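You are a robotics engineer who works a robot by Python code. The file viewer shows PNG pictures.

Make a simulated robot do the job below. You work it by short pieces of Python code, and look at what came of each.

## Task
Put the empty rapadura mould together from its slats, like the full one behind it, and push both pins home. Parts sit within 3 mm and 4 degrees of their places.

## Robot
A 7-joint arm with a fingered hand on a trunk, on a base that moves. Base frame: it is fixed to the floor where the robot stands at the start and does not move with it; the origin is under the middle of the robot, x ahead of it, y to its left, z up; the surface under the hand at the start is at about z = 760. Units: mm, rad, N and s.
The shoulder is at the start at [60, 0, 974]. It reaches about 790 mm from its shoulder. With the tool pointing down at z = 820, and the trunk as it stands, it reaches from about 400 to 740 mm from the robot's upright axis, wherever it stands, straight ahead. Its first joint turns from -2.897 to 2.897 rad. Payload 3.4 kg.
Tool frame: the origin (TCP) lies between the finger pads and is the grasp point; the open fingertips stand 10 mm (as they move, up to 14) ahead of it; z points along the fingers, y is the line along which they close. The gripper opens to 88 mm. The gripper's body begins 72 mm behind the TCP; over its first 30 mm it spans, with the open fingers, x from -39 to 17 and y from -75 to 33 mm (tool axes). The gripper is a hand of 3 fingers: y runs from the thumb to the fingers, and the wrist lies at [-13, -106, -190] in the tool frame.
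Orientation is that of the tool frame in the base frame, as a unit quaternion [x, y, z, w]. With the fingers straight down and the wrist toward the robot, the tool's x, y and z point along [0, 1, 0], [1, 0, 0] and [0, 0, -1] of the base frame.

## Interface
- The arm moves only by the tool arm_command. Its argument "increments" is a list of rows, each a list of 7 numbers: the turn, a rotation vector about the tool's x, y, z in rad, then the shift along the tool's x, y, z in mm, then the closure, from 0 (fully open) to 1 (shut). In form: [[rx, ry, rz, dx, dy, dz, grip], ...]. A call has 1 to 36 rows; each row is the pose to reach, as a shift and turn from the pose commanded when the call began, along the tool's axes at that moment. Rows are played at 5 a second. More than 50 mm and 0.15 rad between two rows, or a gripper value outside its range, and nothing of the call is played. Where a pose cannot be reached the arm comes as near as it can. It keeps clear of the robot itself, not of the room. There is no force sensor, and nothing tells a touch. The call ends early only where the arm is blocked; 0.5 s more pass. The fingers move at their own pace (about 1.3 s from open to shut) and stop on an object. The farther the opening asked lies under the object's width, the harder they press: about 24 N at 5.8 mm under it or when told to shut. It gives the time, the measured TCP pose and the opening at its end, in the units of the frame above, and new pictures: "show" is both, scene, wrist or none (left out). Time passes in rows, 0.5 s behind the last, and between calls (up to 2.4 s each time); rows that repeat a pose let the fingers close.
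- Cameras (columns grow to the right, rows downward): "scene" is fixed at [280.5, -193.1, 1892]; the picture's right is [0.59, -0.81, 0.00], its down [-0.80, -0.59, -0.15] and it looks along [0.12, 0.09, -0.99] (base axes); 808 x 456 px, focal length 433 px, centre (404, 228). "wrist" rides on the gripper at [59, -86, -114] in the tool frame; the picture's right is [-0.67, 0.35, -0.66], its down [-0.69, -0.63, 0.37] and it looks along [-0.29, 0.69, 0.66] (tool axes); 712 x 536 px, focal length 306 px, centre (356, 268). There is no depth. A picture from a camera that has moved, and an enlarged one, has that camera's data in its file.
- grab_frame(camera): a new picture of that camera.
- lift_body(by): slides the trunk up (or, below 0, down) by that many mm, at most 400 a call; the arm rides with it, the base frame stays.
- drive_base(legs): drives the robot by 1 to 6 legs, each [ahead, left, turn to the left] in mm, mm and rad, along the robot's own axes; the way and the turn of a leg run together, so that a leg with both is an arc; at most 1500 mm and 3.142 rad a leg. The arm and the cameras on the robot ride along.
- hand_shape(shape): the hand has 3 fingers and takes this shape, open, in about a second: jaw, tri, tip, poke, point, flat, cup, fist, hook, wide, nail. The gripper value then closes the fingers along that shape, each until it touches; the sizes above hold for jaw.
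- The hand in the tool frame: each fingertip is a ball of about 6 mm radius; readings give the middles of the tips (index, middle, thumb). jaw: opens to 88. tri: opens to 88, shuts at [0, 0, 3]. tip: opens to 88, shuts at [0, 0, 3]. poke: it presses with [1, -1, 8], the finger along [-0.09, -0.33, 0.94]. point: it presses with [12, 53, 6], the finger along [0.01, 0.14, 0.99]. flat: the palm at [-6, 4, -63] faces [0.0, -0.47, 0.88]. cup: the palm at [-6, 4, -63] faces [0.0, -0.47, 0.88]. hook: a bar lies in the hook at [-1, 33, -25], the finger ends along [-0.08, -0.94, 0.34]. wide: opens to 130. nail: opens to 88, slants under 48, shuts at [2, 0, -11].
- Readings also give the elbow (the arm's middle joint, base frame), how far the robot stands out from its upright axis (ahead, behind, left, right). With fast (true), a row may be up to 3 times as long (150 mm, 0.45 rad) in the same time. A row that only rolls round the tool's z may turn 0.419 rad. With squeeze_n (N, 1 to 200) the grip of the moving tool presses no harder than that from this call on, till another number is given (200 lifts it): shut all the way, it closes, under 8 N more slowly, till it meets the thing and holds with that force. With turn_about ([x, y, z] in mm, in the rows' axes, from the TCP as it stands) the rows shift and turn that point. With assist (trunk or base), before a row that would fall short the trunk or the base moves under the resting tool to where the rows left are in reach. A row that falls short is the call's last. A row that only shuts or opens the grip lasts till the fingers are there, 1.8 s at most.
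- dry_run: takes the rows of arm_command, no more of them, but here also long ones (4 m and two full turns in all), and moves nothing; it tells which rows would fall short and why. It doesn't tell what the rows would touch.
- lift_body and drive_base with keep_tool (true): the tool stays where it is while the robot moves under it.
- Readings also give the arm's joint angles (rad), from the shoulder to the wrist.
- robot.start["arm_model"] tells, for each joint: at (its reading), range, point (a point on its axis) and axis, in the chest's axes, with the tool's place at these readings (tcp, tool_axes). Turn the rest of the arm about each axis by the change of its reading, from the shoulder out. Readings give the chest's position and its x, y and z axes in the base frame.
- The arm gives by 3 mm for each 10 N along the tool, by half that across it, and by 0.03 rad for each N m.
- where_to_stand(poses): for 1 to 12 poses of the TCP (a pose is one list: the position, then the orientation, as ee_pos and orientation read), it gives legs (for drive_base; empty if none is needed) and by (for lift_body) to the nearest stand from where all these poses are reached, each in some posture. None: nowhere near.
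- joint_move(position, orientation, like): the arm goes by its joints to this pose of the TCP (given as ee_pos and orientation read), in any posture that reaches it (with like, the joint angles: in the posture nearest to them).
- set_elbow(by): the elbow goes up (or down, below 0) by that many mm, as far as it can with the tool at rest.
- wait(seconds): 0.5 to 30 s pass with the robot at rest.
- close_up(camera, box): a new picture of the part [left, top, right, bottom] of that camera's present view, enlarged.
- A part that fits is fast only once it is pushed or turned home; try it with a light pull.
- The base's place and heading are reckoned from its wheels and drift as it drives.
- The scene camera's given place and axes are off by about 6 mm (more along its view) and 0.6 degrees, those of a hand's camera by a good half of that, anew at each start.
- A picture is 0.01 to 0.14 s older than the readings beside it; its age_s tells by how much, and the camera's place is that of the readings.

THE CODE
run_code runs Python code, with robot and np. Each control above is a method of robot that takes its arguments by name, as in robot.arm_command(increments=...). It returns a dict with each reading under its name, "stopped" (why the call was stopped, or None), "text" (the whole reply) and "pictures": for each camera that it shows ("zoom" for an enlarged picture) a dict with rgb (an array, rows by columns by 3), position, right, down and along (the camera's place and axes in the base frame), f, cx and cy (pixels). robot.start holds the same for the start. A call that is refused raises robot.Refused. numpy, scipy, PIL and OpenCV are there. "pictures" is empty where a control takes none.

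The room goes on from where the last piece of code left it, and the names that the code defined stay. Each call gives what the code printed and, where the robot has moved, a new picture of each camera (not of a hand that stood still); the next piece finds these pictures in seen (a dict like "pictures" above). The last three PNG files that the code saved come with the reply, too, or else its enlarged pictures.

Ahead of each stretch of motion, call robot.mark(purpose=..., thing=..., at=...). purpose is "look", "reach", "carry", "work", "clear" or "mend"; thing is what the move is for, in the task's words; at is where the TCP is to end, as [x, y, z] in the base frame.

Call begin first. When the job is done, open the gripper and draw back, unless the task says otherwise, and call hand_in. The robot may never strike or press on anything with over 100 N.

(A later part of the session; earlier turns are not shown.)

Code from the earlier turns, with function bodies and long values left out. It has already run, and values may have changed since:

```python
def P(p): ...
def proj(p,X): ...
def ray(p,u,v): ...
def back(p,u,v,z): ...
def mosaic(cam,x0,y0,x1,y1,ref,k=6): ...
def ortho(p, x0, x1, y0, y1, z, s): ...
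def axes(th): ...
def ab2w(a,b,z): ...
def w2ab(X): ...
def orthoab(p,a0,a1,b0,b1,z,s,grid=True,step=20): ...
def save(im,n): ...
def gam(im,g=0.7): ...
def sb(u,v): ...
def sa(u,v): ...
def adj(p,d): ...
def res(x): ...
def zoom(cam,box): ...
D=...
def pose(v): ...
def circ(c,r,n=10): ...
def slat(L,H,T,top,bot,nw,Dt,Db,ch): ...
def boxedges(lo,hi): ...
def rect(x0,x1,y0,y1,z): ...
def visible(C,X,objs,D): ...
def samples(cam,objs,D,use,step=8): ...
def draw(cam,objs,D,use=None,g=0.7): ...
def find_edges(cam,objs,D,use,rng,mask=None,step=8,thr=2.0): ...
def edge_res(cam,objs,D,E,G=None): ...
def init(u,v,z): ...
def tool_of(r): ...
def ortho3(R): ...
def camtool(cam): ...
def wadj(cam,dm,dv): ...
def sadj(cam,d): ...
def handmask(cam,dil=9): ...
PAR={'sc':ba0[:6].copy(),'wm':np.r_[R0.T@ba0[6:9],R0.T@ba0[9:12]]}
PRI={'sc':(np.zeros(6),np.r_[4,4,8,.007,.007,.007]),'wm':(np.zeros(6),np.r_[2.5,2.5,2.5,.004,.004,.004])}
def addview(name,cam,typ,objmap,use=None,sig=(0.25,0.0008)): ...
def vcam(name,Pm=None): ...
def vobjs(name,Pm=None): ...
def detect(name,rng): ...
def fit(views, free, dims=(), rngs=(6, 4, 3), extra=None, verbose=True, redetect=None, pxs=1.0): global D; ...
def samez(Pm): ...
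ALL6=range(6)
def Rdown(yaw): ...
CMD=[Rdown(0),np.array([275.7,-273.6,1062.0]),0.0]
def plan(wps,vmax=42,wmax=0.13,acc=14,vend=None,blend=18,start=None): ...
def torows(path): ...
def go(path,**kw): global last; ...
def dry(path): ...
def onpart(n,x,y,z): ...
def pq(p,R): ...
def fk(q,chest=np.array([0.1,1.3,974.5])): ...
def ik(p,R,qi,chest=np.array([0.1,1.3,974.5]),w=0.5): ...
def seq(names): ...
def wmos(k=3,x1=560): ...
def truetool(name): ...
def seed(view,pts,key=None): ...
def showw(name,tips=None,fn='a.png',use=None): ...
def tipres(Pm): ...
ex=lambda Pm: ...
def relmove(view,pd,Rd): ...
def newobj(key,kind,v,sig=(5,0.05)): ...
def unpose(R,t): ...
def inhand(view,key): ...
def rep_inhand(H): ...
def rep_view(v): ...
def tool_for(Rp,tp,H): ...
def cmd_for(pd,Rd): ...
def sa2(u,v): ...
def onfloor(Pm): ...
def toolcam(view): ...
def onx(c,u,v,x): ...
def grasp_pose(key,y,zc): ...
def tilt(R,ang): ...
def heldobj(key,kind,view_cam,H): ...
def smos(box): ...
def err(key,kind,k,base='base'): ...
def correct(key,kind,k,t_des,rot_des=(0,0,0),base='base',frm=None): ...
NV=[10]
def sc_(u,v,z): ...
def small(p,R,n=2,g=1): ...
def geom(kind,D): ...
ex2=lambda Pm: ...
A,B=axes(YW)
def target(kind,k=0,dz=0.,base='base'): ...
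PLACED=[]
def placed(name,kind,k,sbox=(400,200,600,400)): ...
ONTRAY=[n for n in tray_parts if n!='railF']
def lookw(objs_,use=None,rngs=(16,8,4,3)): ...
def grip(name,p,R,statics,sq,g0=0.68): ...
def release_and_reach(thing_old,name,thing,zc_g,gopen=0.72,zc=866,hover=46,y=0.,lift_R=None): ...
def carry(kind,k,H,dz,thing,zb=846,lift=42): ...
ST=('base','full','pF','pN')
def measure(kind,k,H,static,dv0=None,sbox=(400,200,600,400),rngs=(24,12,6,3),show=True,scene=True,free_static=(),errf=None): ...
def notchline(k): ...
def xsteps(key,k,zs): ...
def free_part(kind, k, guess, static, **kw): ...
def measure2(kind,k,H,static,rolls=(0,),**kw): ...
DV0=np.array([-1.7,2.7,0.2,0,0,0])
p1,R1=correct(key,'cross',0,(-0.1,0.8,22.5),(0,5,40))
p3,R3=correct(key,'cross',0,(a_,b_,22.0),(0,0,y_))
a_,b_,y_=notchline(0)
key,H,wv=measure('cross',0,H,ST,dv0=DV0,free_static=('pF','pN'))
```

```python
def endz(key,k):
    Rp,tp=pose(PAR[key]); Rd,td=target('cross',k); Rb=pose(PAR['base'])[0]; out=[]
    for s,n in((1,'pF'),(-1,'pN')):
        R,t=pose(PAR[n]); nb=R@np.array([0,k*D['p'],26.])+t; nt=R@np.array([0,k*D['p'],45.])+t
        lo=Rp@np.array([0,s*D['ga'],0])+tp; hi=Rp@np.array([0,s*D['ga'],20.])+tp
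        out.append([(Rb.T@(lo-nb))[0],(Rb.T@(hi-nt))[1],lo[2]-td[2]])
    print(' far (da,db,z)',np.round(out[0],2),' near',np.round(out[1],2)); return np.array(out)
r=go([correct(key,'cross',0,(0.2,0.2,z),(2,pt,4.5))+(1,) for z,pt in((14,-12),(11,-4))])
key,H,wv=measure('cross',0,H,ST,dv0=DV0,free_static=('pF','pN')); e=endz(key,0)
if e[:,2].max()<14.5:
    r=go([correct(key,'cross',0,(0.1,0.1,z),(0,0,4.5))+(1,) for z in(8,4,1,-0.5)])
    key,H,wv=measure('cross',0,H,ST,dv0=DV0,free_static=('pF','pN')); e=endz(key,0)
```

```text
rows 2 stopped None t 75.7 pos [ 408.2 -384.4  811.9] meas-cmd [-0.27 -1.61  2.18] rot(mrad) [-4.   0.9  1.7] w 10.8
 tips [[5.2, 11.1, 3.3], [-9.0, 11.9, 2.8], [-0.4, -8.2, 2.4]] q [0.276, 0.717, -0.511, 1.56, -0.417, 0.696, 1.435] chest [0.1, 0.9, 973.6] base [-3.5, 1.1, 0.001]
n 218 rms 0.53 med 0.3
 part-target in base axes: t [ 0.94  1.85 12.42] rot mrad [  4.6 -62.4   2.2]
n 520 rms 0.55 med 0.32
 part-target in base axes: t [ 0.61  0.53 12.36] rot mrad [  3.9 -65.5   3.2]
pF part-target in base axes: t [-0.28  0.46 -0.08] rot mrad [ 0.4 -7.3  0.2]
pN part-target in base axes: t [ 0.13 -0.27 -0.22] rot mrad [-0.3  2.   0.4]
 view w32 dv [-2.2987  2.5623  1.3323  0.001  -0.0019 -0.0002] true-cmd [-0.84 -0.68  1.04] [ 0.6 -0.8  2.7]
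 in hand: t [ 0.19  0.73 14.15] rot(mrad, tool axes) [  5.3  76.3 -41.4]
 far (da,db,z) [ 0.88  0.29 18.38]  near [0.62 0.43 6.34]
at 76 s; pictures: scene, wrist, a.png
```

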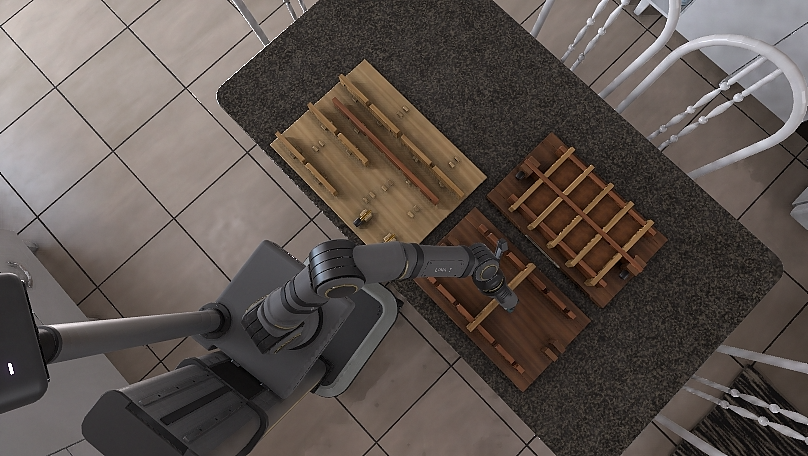

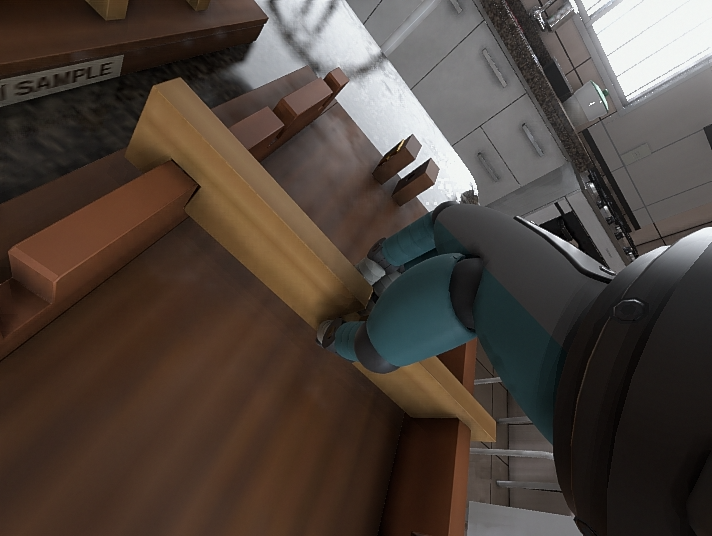

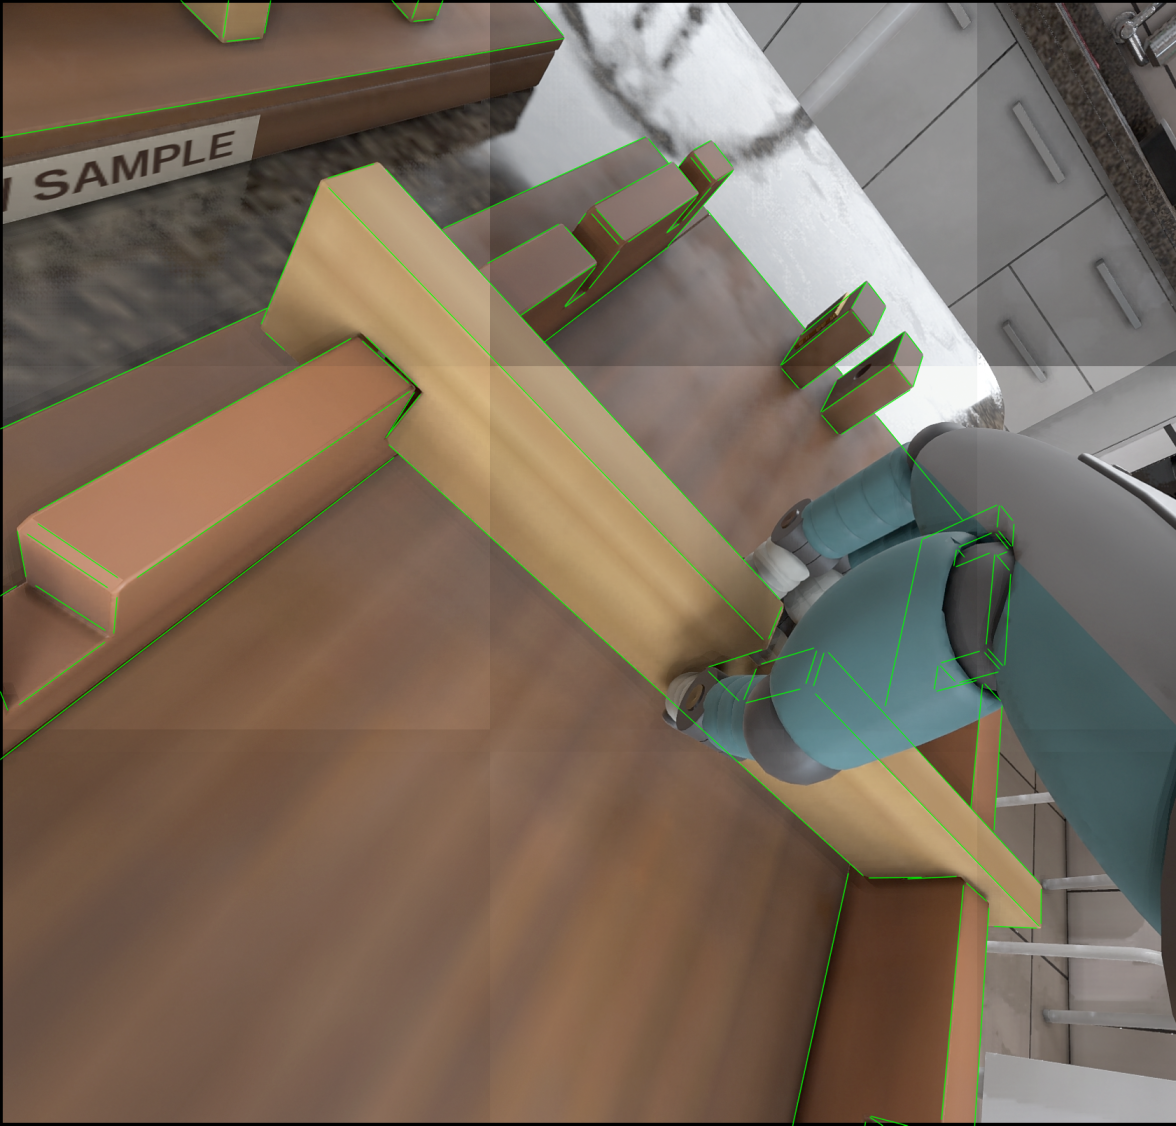

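```python
r=go([correct(key,'cross',0,(a,0.3,z),(3,pt,4))+(1,) for a,z,pt in((0,15,-40),(-0.6,16,-22),(-0.6,14,-8))])
key,H,wv=measure('cross',0,H,ST,dv0=DV0,free_static=('pF','pN')); e=endz(key,0)
```

```text
rows 3 stopped None t 76.8 pos [ 407.8 -384.3  811.9] meas-cmd [-0.18 -1.38  0.61] rot(mrad) [-0.6  1.1  2.5] w 10.7
 tips [[5.2, 11.1, 3.3], [-9.0, 11.9, 2.8], [0.0, -8.9, 2.1]] q [0.288, 0.747, -0.497, 1.503, -0.41, 0.77, 1.396] chest [0.3, 0.9, 973.6] base [-3.5, 1.1, 0.001]
n 217 rms 0.62 med 0.43
 part-target in base axes: t [-0.75  1.01 11.71] rot mrad [12.4 10.7 -1.1]
n 504 rms 0.54 med 0.31
 part-target in base axes: t [-0.61  0.94 11.83] rot mrad [10.8 12.7 -0.9]
pF part-target in base axes: t [-0.21  0.5  -0.12] rot mrad [ 0.4 -3.9  1. ]
pN part-target in base axes: t [ 0.09  0.34 -0.13] rot mrad [  0.  -13.6   0.3]
 view w33 dv [-2.7161  3.3262 -0.7279 -0.0001  0.0007 -0.0002] true-cmd [-0.57 -0.28 -0.8 ] [5.4 1.4 3. ]
 in hand: t [ 0.1   0.59 14.45] rot(mrad, tool axes) [  8.7  58.4 -36.2]
 far (da,db,z) [-0.31  0.16 10.65]  near [-0.34  0.47 13.  ]
at 77 s; pictures: scene, wrist, a.png
```

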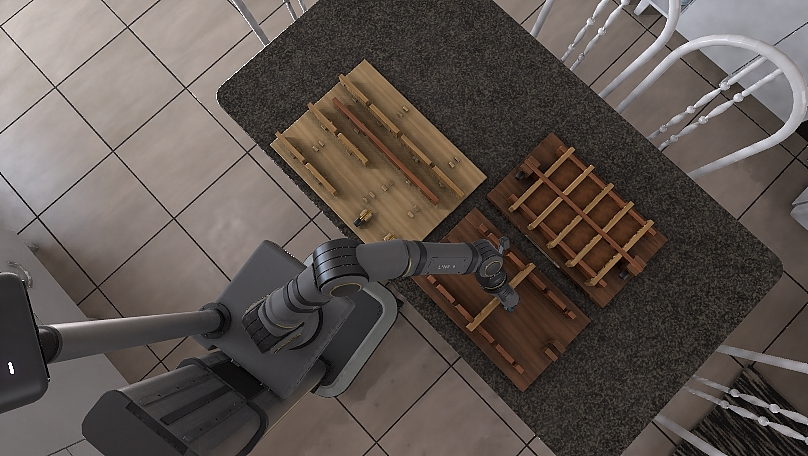

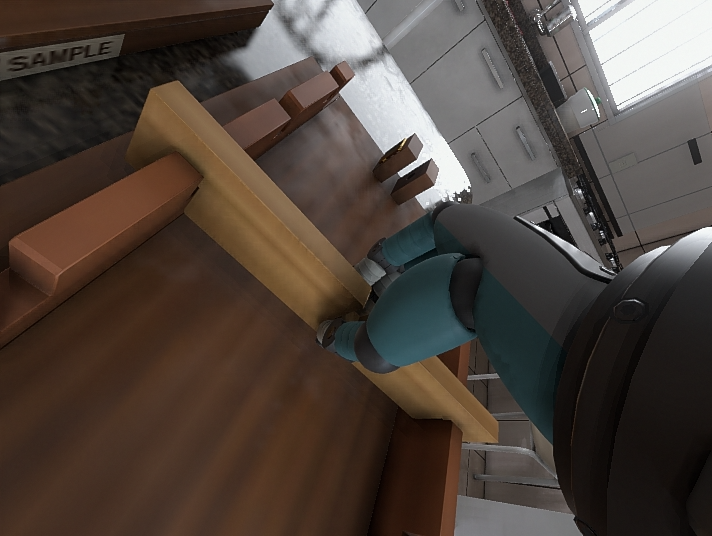

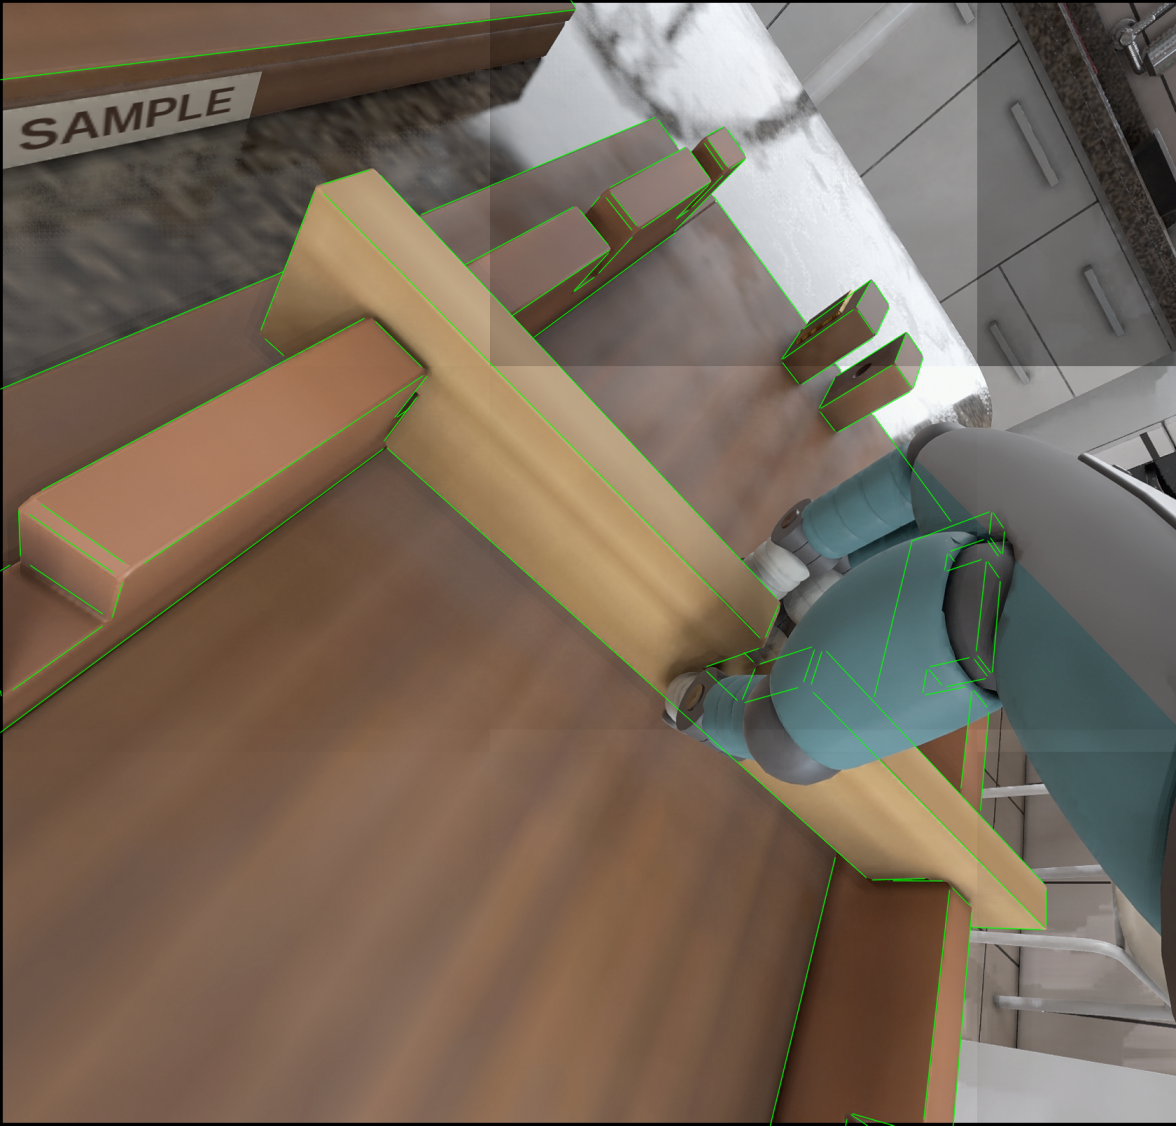

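```python
r=go([correct(key,'cross',0,(-0.3,0.5,z),(4,pt,1))+(1,) for z,pt in((9,8),(5,4),(1.5,0),(-0.5,0))])
key,H,wv=measure('cross',0,H,ST,dv0=DV0,free_static=('pF','pN')); e=endz(key,0)
```

```text
rows 4 stopped None t 77.9 pos [ 409.2 -384.   799.1] meas-cmd [ 1.16 -0.73  0.12] rot(mrad) [-3.3 -2.3  2.9] w 10.7
 tips [[4.6, 10.6, 2.8], [-9.6, 11.3, 3.6], [0.0, -8.9, 2.1]] q [0.274, 0.768, -0.51, 1.524, -0.421, 0.726, 1.433] chest [0.3, 0.9, 973.6] base [-3.5, 1.1, 0.001]
n 212 rms 0.69 med 0.46
 part-target in base axes: t [-0.44  0.92  0.47] rot mrad [3.6 5.4 1.2]
n 511 rms 0.56 med 0.32
 part-target in base axes: t [-0.29  0.77  0.42] rot mrad [ 1.   7.4 -0.2]
pF part-target in base axes: t [-0.32  0.53 -0.08] rot mrad [0.4 2.9 1.1]
pN part-target in base axes: t [-0.12  0.47 -0.23] rot mrad [0.1 3.4 0.1]
 view w34 dv [-2.1739  2.5162  1.8515  0.0002  0.0019  0.0021] true-cmd [-0.29 -0.08  0.02] [-0.9  2.   2.9]
 in hand: t [-0.14  0.49 14.37] rot(mrad, tool axes) [ 11.8  50.4 -35.3]
 far (da,db,z) [-0.05  0.22 -0.27]  near [-0.26  0.3   1.1 ]
at 78 s; pictures: scene, wrist, a.png
```

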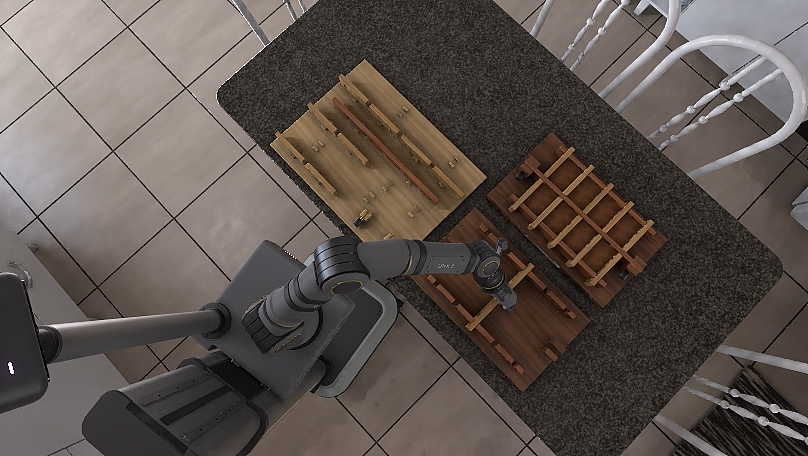

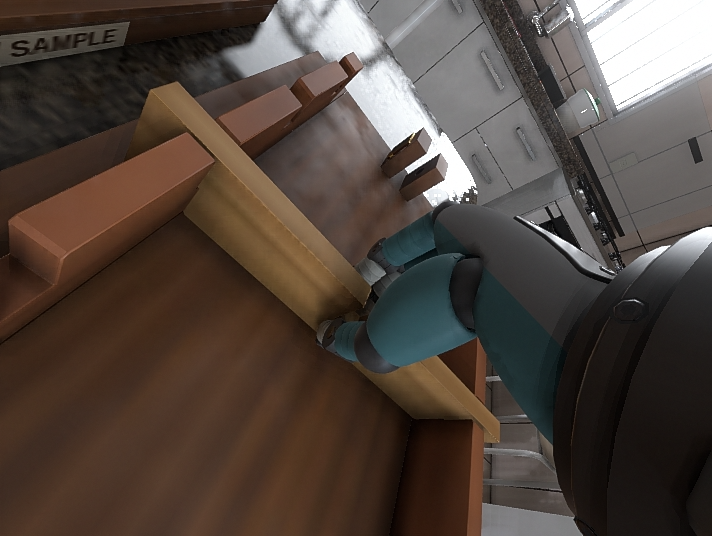

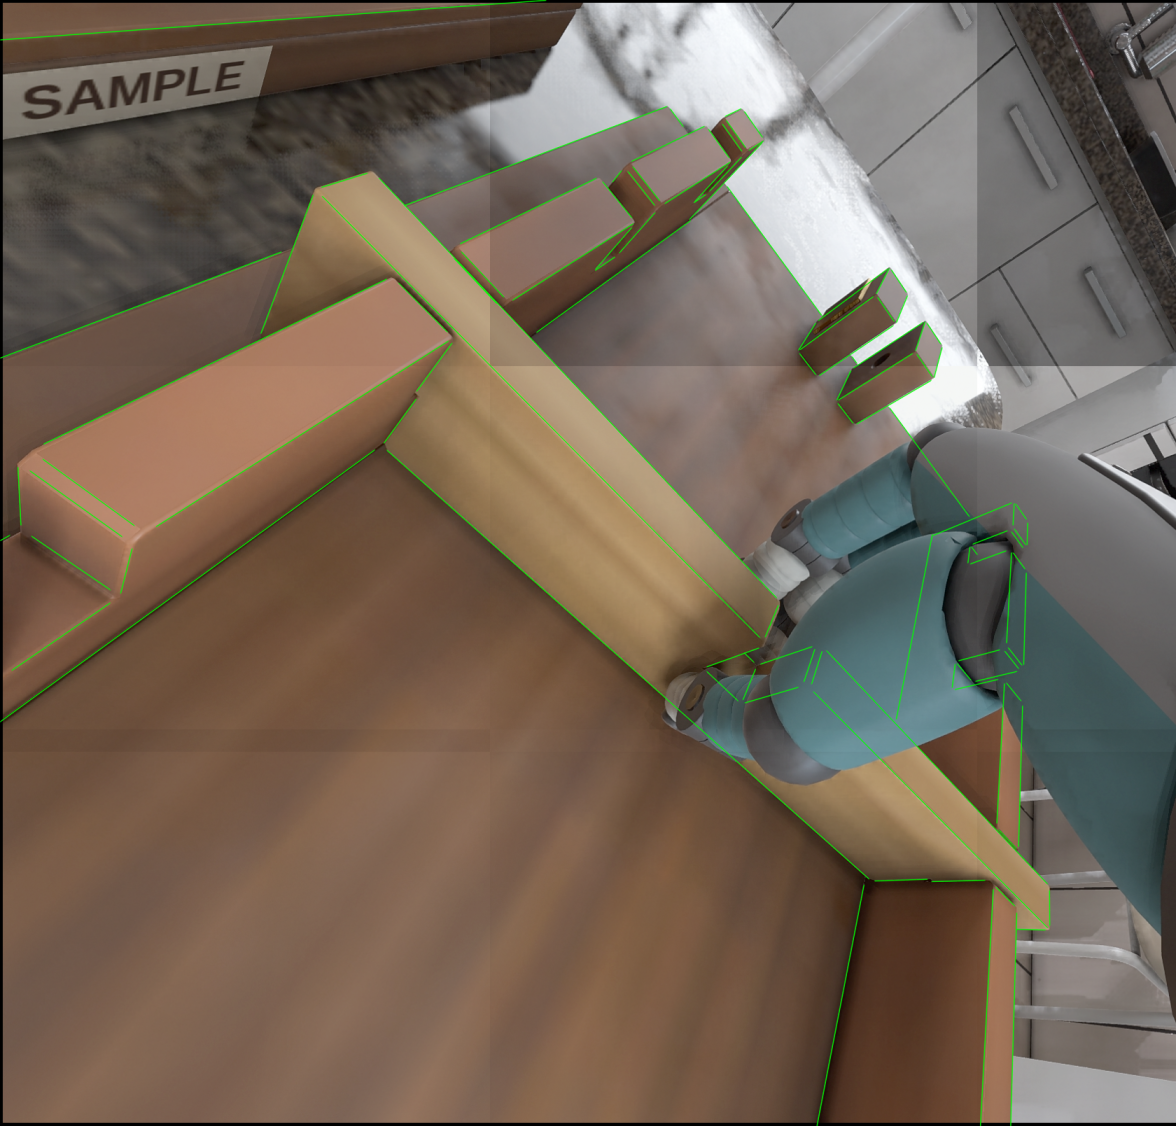

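```python
def placed(name,kind,k,sbox=(400,200,600,400)):
    newobj(name,kind,unpose(*target(kind,k)))
    PRI[name]=(PRI[name][0],np.r_[0.6,0.6,0.5,0.003,0.01,0.006])
    NV[0]+=1; sv=f'sp{NV[0]}'; b0=PAR['base'].copy()
    if name not in [p_[0] for p_ in PLACED]: PLACED.append((name,kind,k))
    names=[p_[0] for p_ in PLACED]
    addview(sv,smos(list(sbox)),'s',['base']+names)
    fr={n:ALL6 for n in names}; fr['base']=[0,1,5]
    fit([sv],fr,rngs=(6,3)); print(' base moved',(PAR['base']-b0).round(4))
    for n,kd,kk in PLACED: print(n,end=''); err(n,kd,kk)
    save(draw(vcam(sv),vobjs(sv),D),'b.png')
    return sv
BIAS=[np.array([0.3,-0.4,0.0]),np.array([0.0,0.001,0.001])]
r=release_and_reach('cross slat','s2R','cross slat',11.5)
sv=placed('c0','cross',0)
wv=lookw(ONTRAY)
gd,Rg=grasp_pose('s2R',0,11.5); p,R=relmove(wv,gd-0.5*A,Rg); print(p-CMD[1])
```

```text
rows 1 stopped None t 79.2 pos [ 409.2 -384.   799.3] meas-cmd [ 1.16 -0.73  0.32] rot(mrad) [-3.2 -0.3  0.9] w 25.3
 tips [[4.9, 17.9, 3.0], [-9.5, 18.7, 2.5], [0.4, -19.2, 1.3]] q [0.274, 0.768, -0.51, 1.524, -0.421, 0.726, 1.433] chest [0.3, 0.9, 973.6] base [-3.5, 1.1, 0.001]
rows 17 stopped None t 83.0 pos [582.6 -50.9 832.7] meas-cmd [ 0.06 -1.73  0.91] rot(mrad) [ 0.   1.  -1.1] w 32.2
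 tips [[4.8, 20.8, 3.4], [-9.8, 22.4, 2.2], [-0.3, -21.9, 1.9]] q [0.202, 0.494, 0.113, 1.744, -0.316, 0.271, 0.33] chest [0.3, 1.3, 973.6] base [-3.5, 1.1, 0.001]
n 654 rms 0.53 med 0.27
 base moved [ 0.0267  0.0036  0.      0.      0.     -0.0002]
pF part-target in base axes: t [-0.07  0.61  0.06] rot mrad [ 0.1 -3.   0.3]
pN part-target in base axes: t [ 0.07  0.54 -0.03] rot mrad [ 0.1 -1.6  0.5]
c0 part-target in base axes: t [-0.4   0.63 -0.08] rot mrad [ 1.1 -0.  -0. ]
n 197 rms 0.61 med 0.35
 view w36 dv [-0.1247  0.5769  1.4164  0.0009 -0.0031 -0.0002] true-cmd [ 0.84 -1.06  0.89] [ 1.3 -0.2 -1.1]
[ -1.034    0.7479 -46.8934]
at 83 s; pictures: scene, wrist, b.png
```

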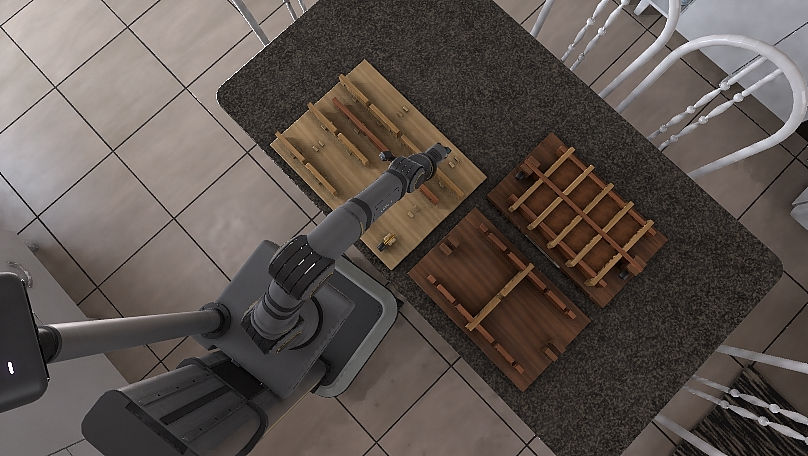

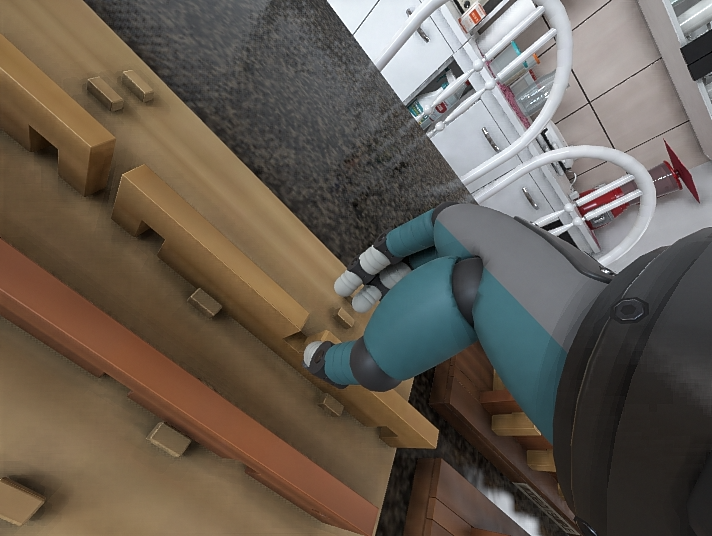

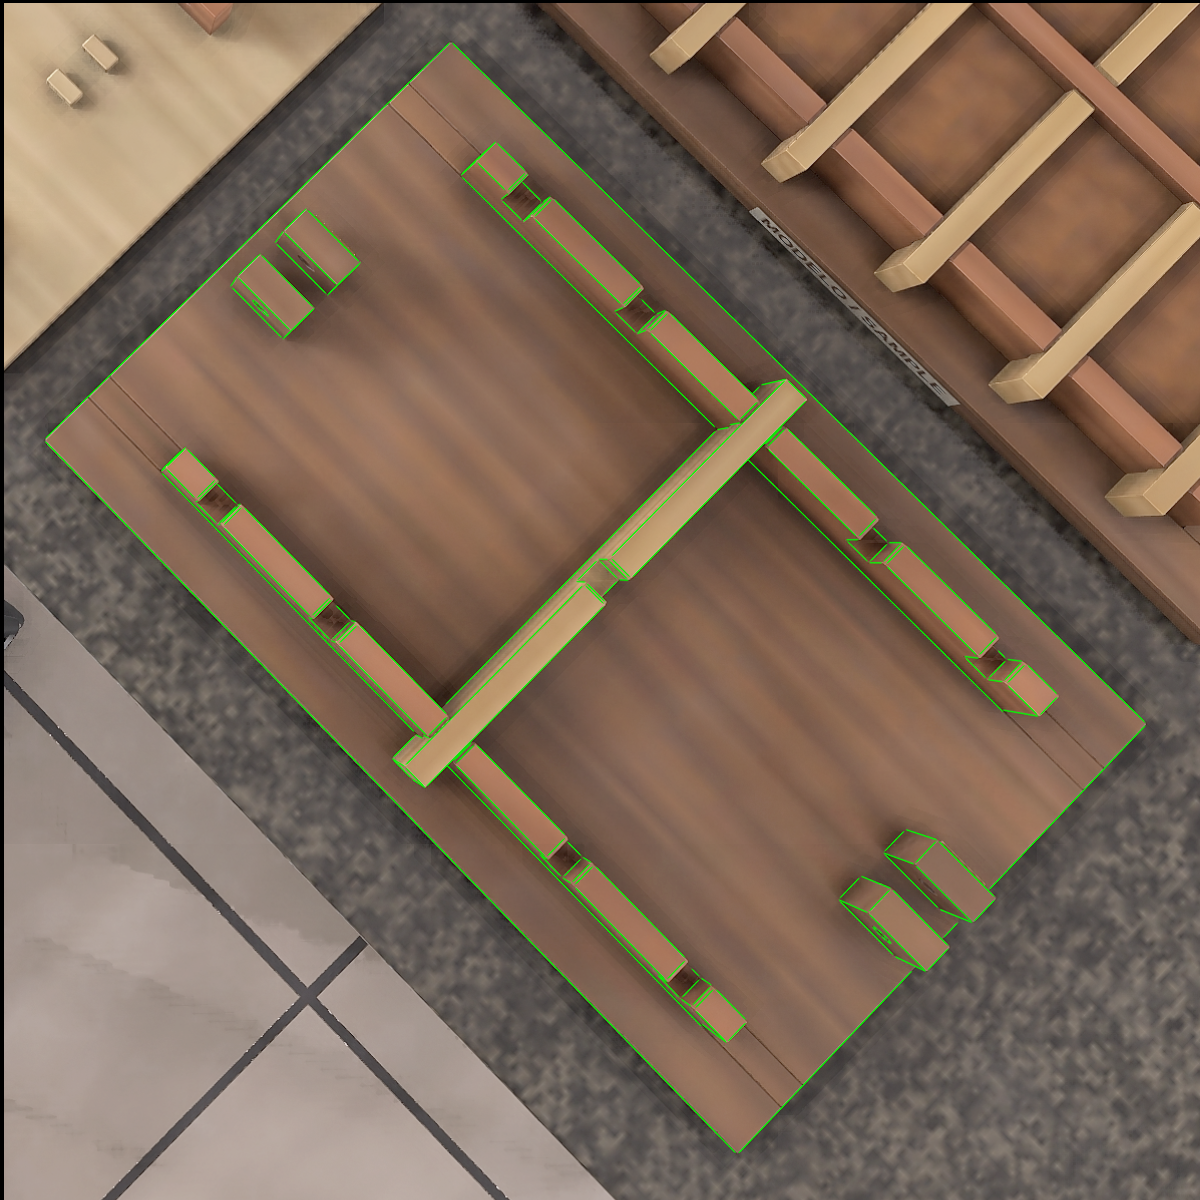

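```python
ONTRAY.remove('s2R')
H=grip('s2R',p,R,ONTRAY,14)
ST=('base','full','pF','pN','c0')
ok=abs(H[1][0])<3 and abs(H[1][2]-14)<2.5
BIAS=[np.array([-0.6,-0.6,0.0]),np.array([0.003,0.0,0.0])]
if ok:
    r=carry('cross',-1,H,46,'cross slat')
    if r: key,H,wv=measure('cross',-1,H,ST,dv0=DV0,rngs=(30,16,8,3)); e=endz(key,-1)
```

```text
rows 5 stopped None t 86.1 pos [583.1 -48.5 784.5] meas-cmd [ 1.59 -0.08 -0.4 ] rot(mrad) [-0.2 -1.4 -0.3] w 9.1
 tips [[4.8, 8.6, 2.8], [-9.9, 10.4, 3.3], [-0.1, -10.2, 1.7]] q [0.122, 0.593, 0.021, 1.765, -0.346, 0.143, 0.389] chest [0.2, 0.9, 972.8] base [-3.5, 1.1, 0.001]
n 170 rms 0.64 med 0.36
 moved by [-1.0079  0.0633  0.5951 -0.0018 -0.002   0.0007]
 view w37 dv [-0.5922 -1.1222  0.4371 -0.002  -0.0014 -0.0024] true-cmd [ 1.15  0.03 -0.36] [-1.8 -2.7 -2.5]
 in hand: t [-1.2  -0.66 12.16] rot(mrad, tool axes) [ 1.   0.8 -2.1]
rows 19 stopped None t 90.3 pos [ 397.4 -451.8  844.8] meas-cmd [ 0.15 -0.9   2.4 ] rot(mrad) [-0.3 -2.6 -2.9] w 8.2
 tips [[4.4, 8.7, 2.5], [-9.7, 8.5, 2.3], [-0.7, -10.0, 2.0]] q [0.469, 0.766, -0.482, 1.344, -0.3, 0.73, 1.169] chest [0.5, 0.2, 973.9] base [-3.5, 1.1, 0.001]
n 292 rms 0.61 med 0.32
 part-target in base axes: t [-0.57  0.54 46.33] rot mrad [ 31.9 -10.4 -10.2]
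n 396 rms 0.6 med 0.34
 part-target in base axes: t [-0.58  0.53 46.34] rot mrad [ 31.4 -10.4 -10.3]
 view w38 dv [-3.1489  2.7824  0.2014  0.0012  0.0017 -0.0013] true-cmd [-0.72 -0.96  0.62] [ 4.  -0.7 -4. ]
 in hand: t [-1.75 -1.55 12.43] rot(mrad, tool axes) [31.3 10.6  4.2]
 far (da,db,z) [-0.46 -1.66 47.28]  near [-0.63  0.33 45.39]
at 90 s; pictures: scene, wrist, a.png
```

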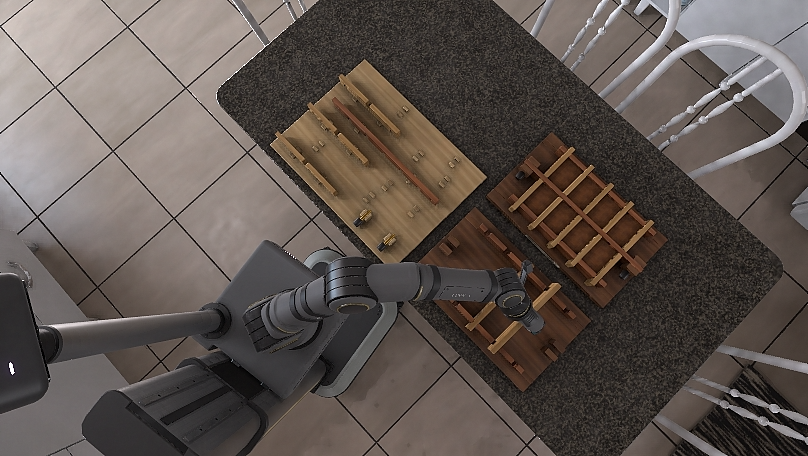

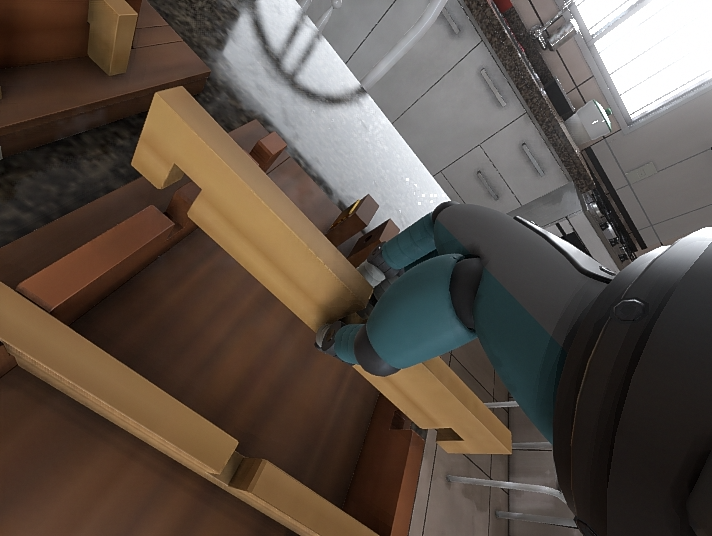

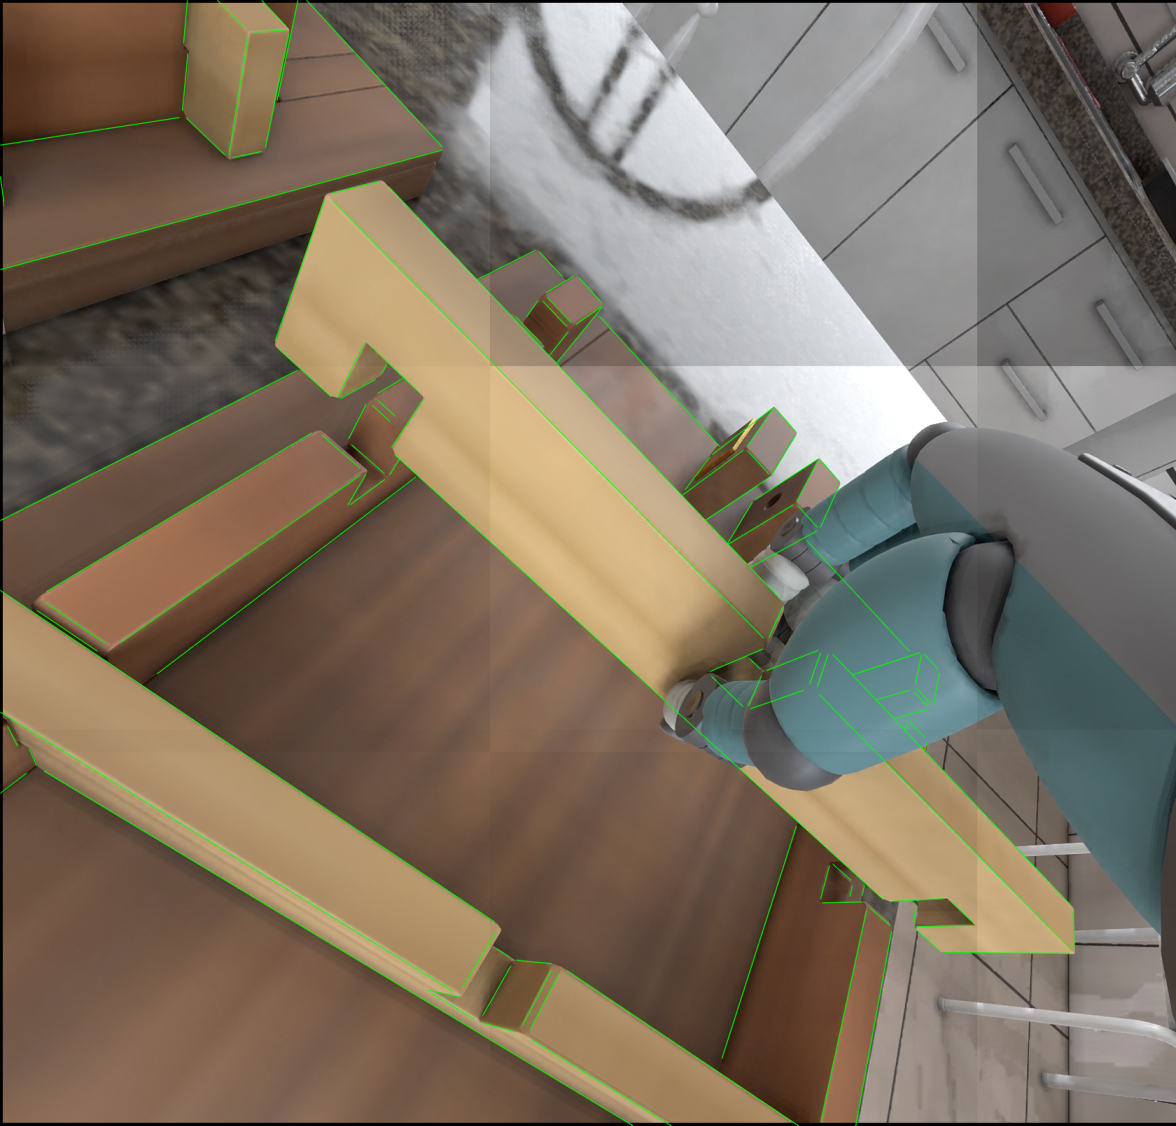

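```python
DV0=np.array([-2.4,2.8,0.4,0,0,0])
k=-1
r=go(xsteps(key,k,[43,37,30,25,23]))
key,H,wv=measure('cross',k,H,ST,dv0=DV0); e=endz(key,k)
```

```text
rows 5 stopped None t 91.8 pos [ 398.2 -452.1  820.4] meas-cmd [ 0.22 -1.52  1.35] rot(mrad) [ 2.4  0.2 -1.5] w 8.2
 tips [[4.4, 8.7, 2.5], [-9.7, 8.5, 2.3], [-0.7, -10.0, 2.0]] q [0.435, 0.812, -0.511, 1.375, -0.33, 0.665, 1.223] chest [0.5, 0.2, 973.9] base [-3.5, 1.1, 0.001]
n 245 rms 0.57 med 0.36
 part-target in base axes: t [-0.28  0.85 22.95] rot mrad [2.8 2.8 1.6]
n 339 rms 0.56 med 0.38
 part-target in base axes: t [-0.31  0.88 23.01] rot mrad [1.6 2.5 1.9]
 view w39 dv [-0.0973  3.7526  0.414   0.0008  0.0004 -0.0014] true-cmd [-0.9  -0.67  0.61] [ 6.   1.3 -3. ]
 in hand: t [-1.73 -1.59 12.39] rot(mrad, tool axes) [31.3 10.5  3.6]
 far (da,db,z) [-0.18  0.42 22.79]  near [-0.37  0.13 23.24]
at 92 s; pictures: scene, wrist, a.png
```

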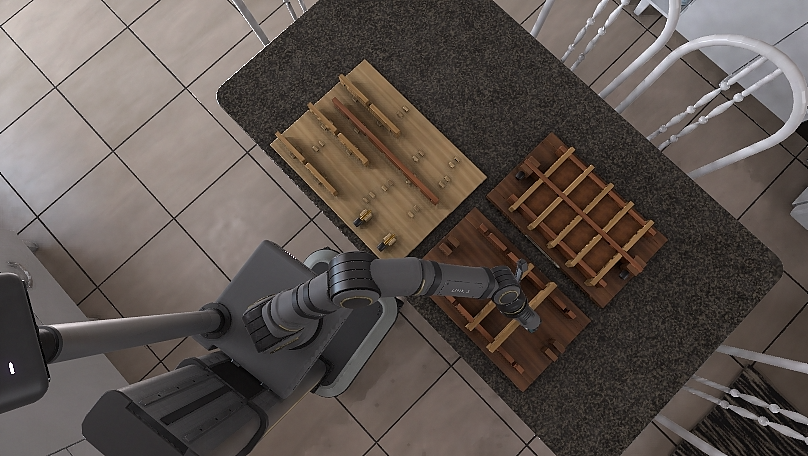

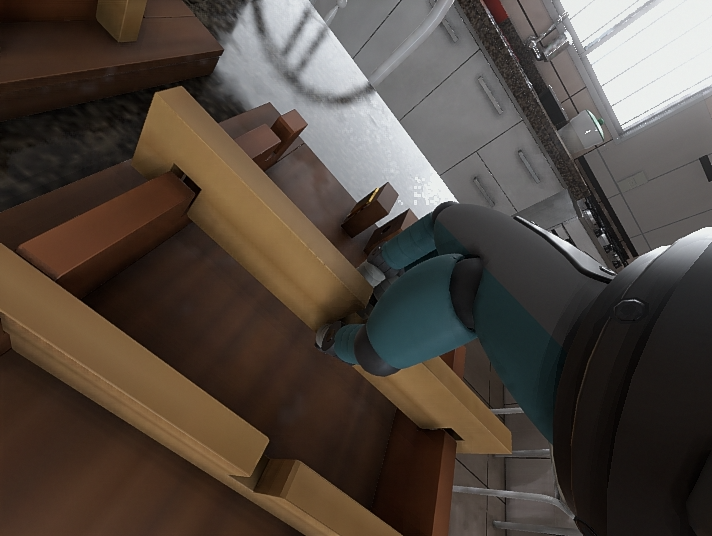

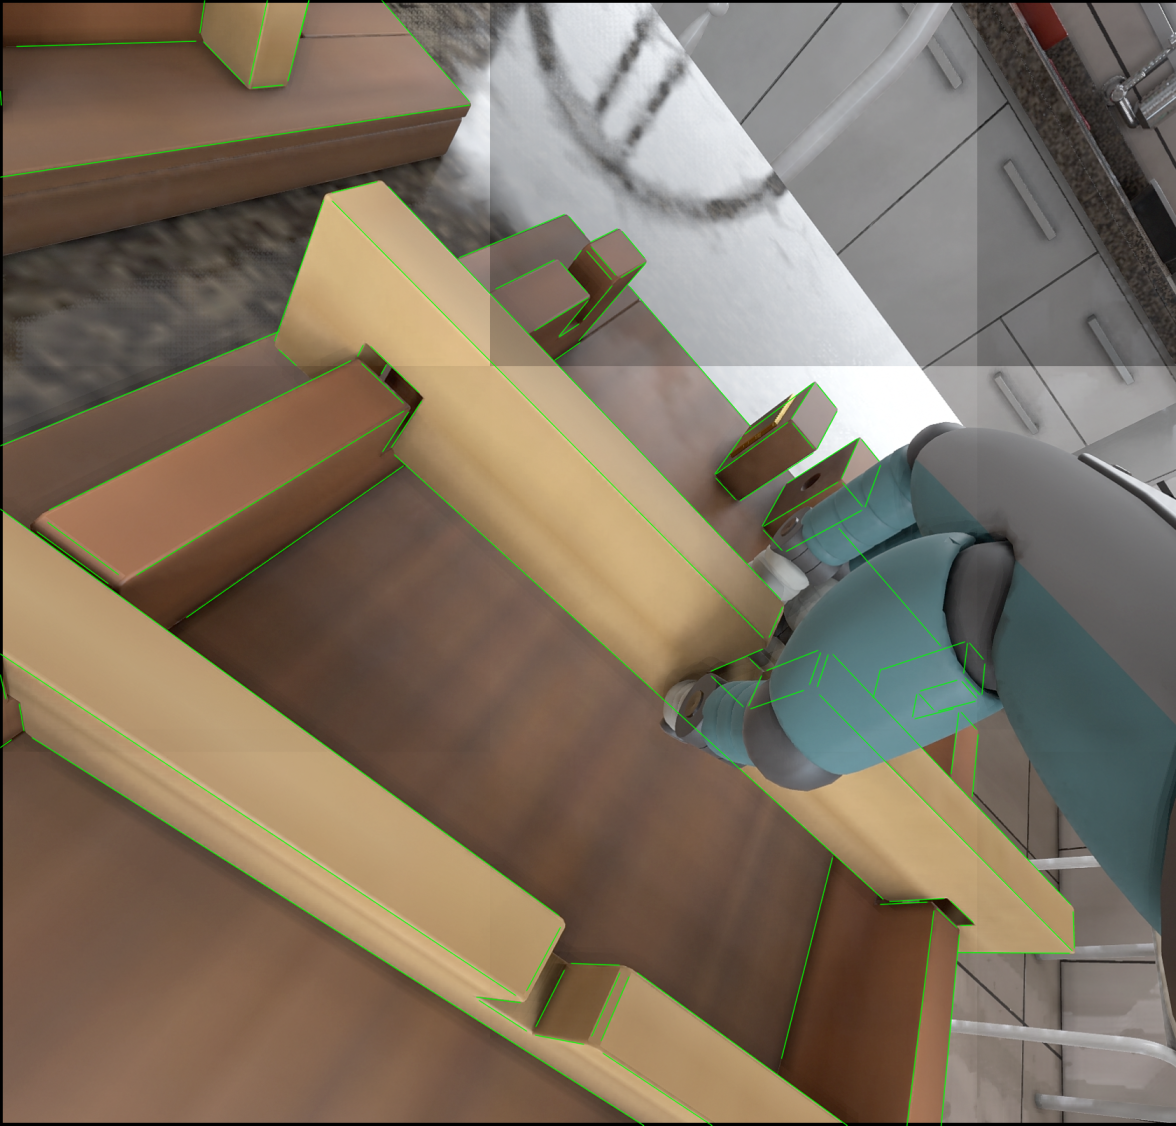

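```python
r=go(xsteps(key,k,[21,18.5,15.5]))
key,H,wv=measure('cross',k,H,ST,dv0=DV0); e=endz(key,k)
if e[:,2].max()<17.2:
    r=go(xsteps(key,k,[12,7,2.5,0.2]))
    key,H,wv=measure('cross',k,H,ST,dv0=DV0); e=endz(key,k)
```

```text
rows 3 stopped None t 92.8 pos [ 397.6 -452.4  812.1] meas-cmd [-0.56 -1.49  0.55] rot(mrad) [ 4.3  2.3 -4. ] w 8.2
 tips [[4.4, 8.7, 2.5], [-9.7, 8.5, 2.3], [-0.7, -10.0, 2.0]] q [0.435, 0.829, -0.513, 1.377, -0.328, 0.649, 1.232] chest [0.5, 0.2, 973.9] base [-3.5, 1.1, 0.001]
n 243 rms 0.55 med 0.36
 part-target in base axes: t [-0.35  0.3  14.91] rot mrad [2.6 2.3 1.6]
n 339 rms 0.54 med 0.38
 part-target in base axes: t [-0.38  0.32 14.96] rot mrad [1.7 2.  2. ]
 view w40 dv [-1.3214  1.7595 -0.843  -0.0022  0.0006 -0.0008] true-cmd [-1.25 -0.87  0.07] [ 7.9  2.8 -1.3]
 in hand: t [-1.73 -1.58 12.39] rot(mrad, tool axes) [31.3 10.4  3.7]
 far (da,db,z) [-0.25 -0.14 14.78]  near [-0.44 -0.43 15.14]
rows 4 stopped None t 94.0 pos [ 397.4 -452.2  797.2] meas-cmd [-1.11 -1.51  0.4 ] rot(mrad) [ 2.   0.3 -0.3] w 8.2
 tips [[4.4, 8.7, 2.5], [-9.7, 8.5, 2.3], [-0.7, -10.0, 2.0]] q [0.424, 0.859, -0.522, 1.389, -0.33, 0.613, 1.262] chest [0.5, 0.2, 973.9] base [-3.5, 1.1, 0.001]
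n 223 rms 0.62 med 0.36
 part-target in base axes: t [0.25 0.53 0.95] rot mrad [-4.  -9.2  0.5]
n 313 rms 0.6 med 0.36
 part-target in base axes: t [0.19 0.55 1.06] rot mrad [-8.  -9.6  0.7]
 view w41 dv [-2.3971  2.7215  1.2661 -0.0006  0.0015 -0.0021] true-cmd [-0.96 -0.92  0.81] [ 3.  -1.4 -0.2]
 in hand: t [-1.85 -1.61 12.26] rot(mrad, tool axes) [27.3 15.   4.5]
 far (da,db,z) [0.32 0.18 1.94]  near [0.13 0.1  0.18]
at 94 s; pictures: scene, wrist, a.png
```

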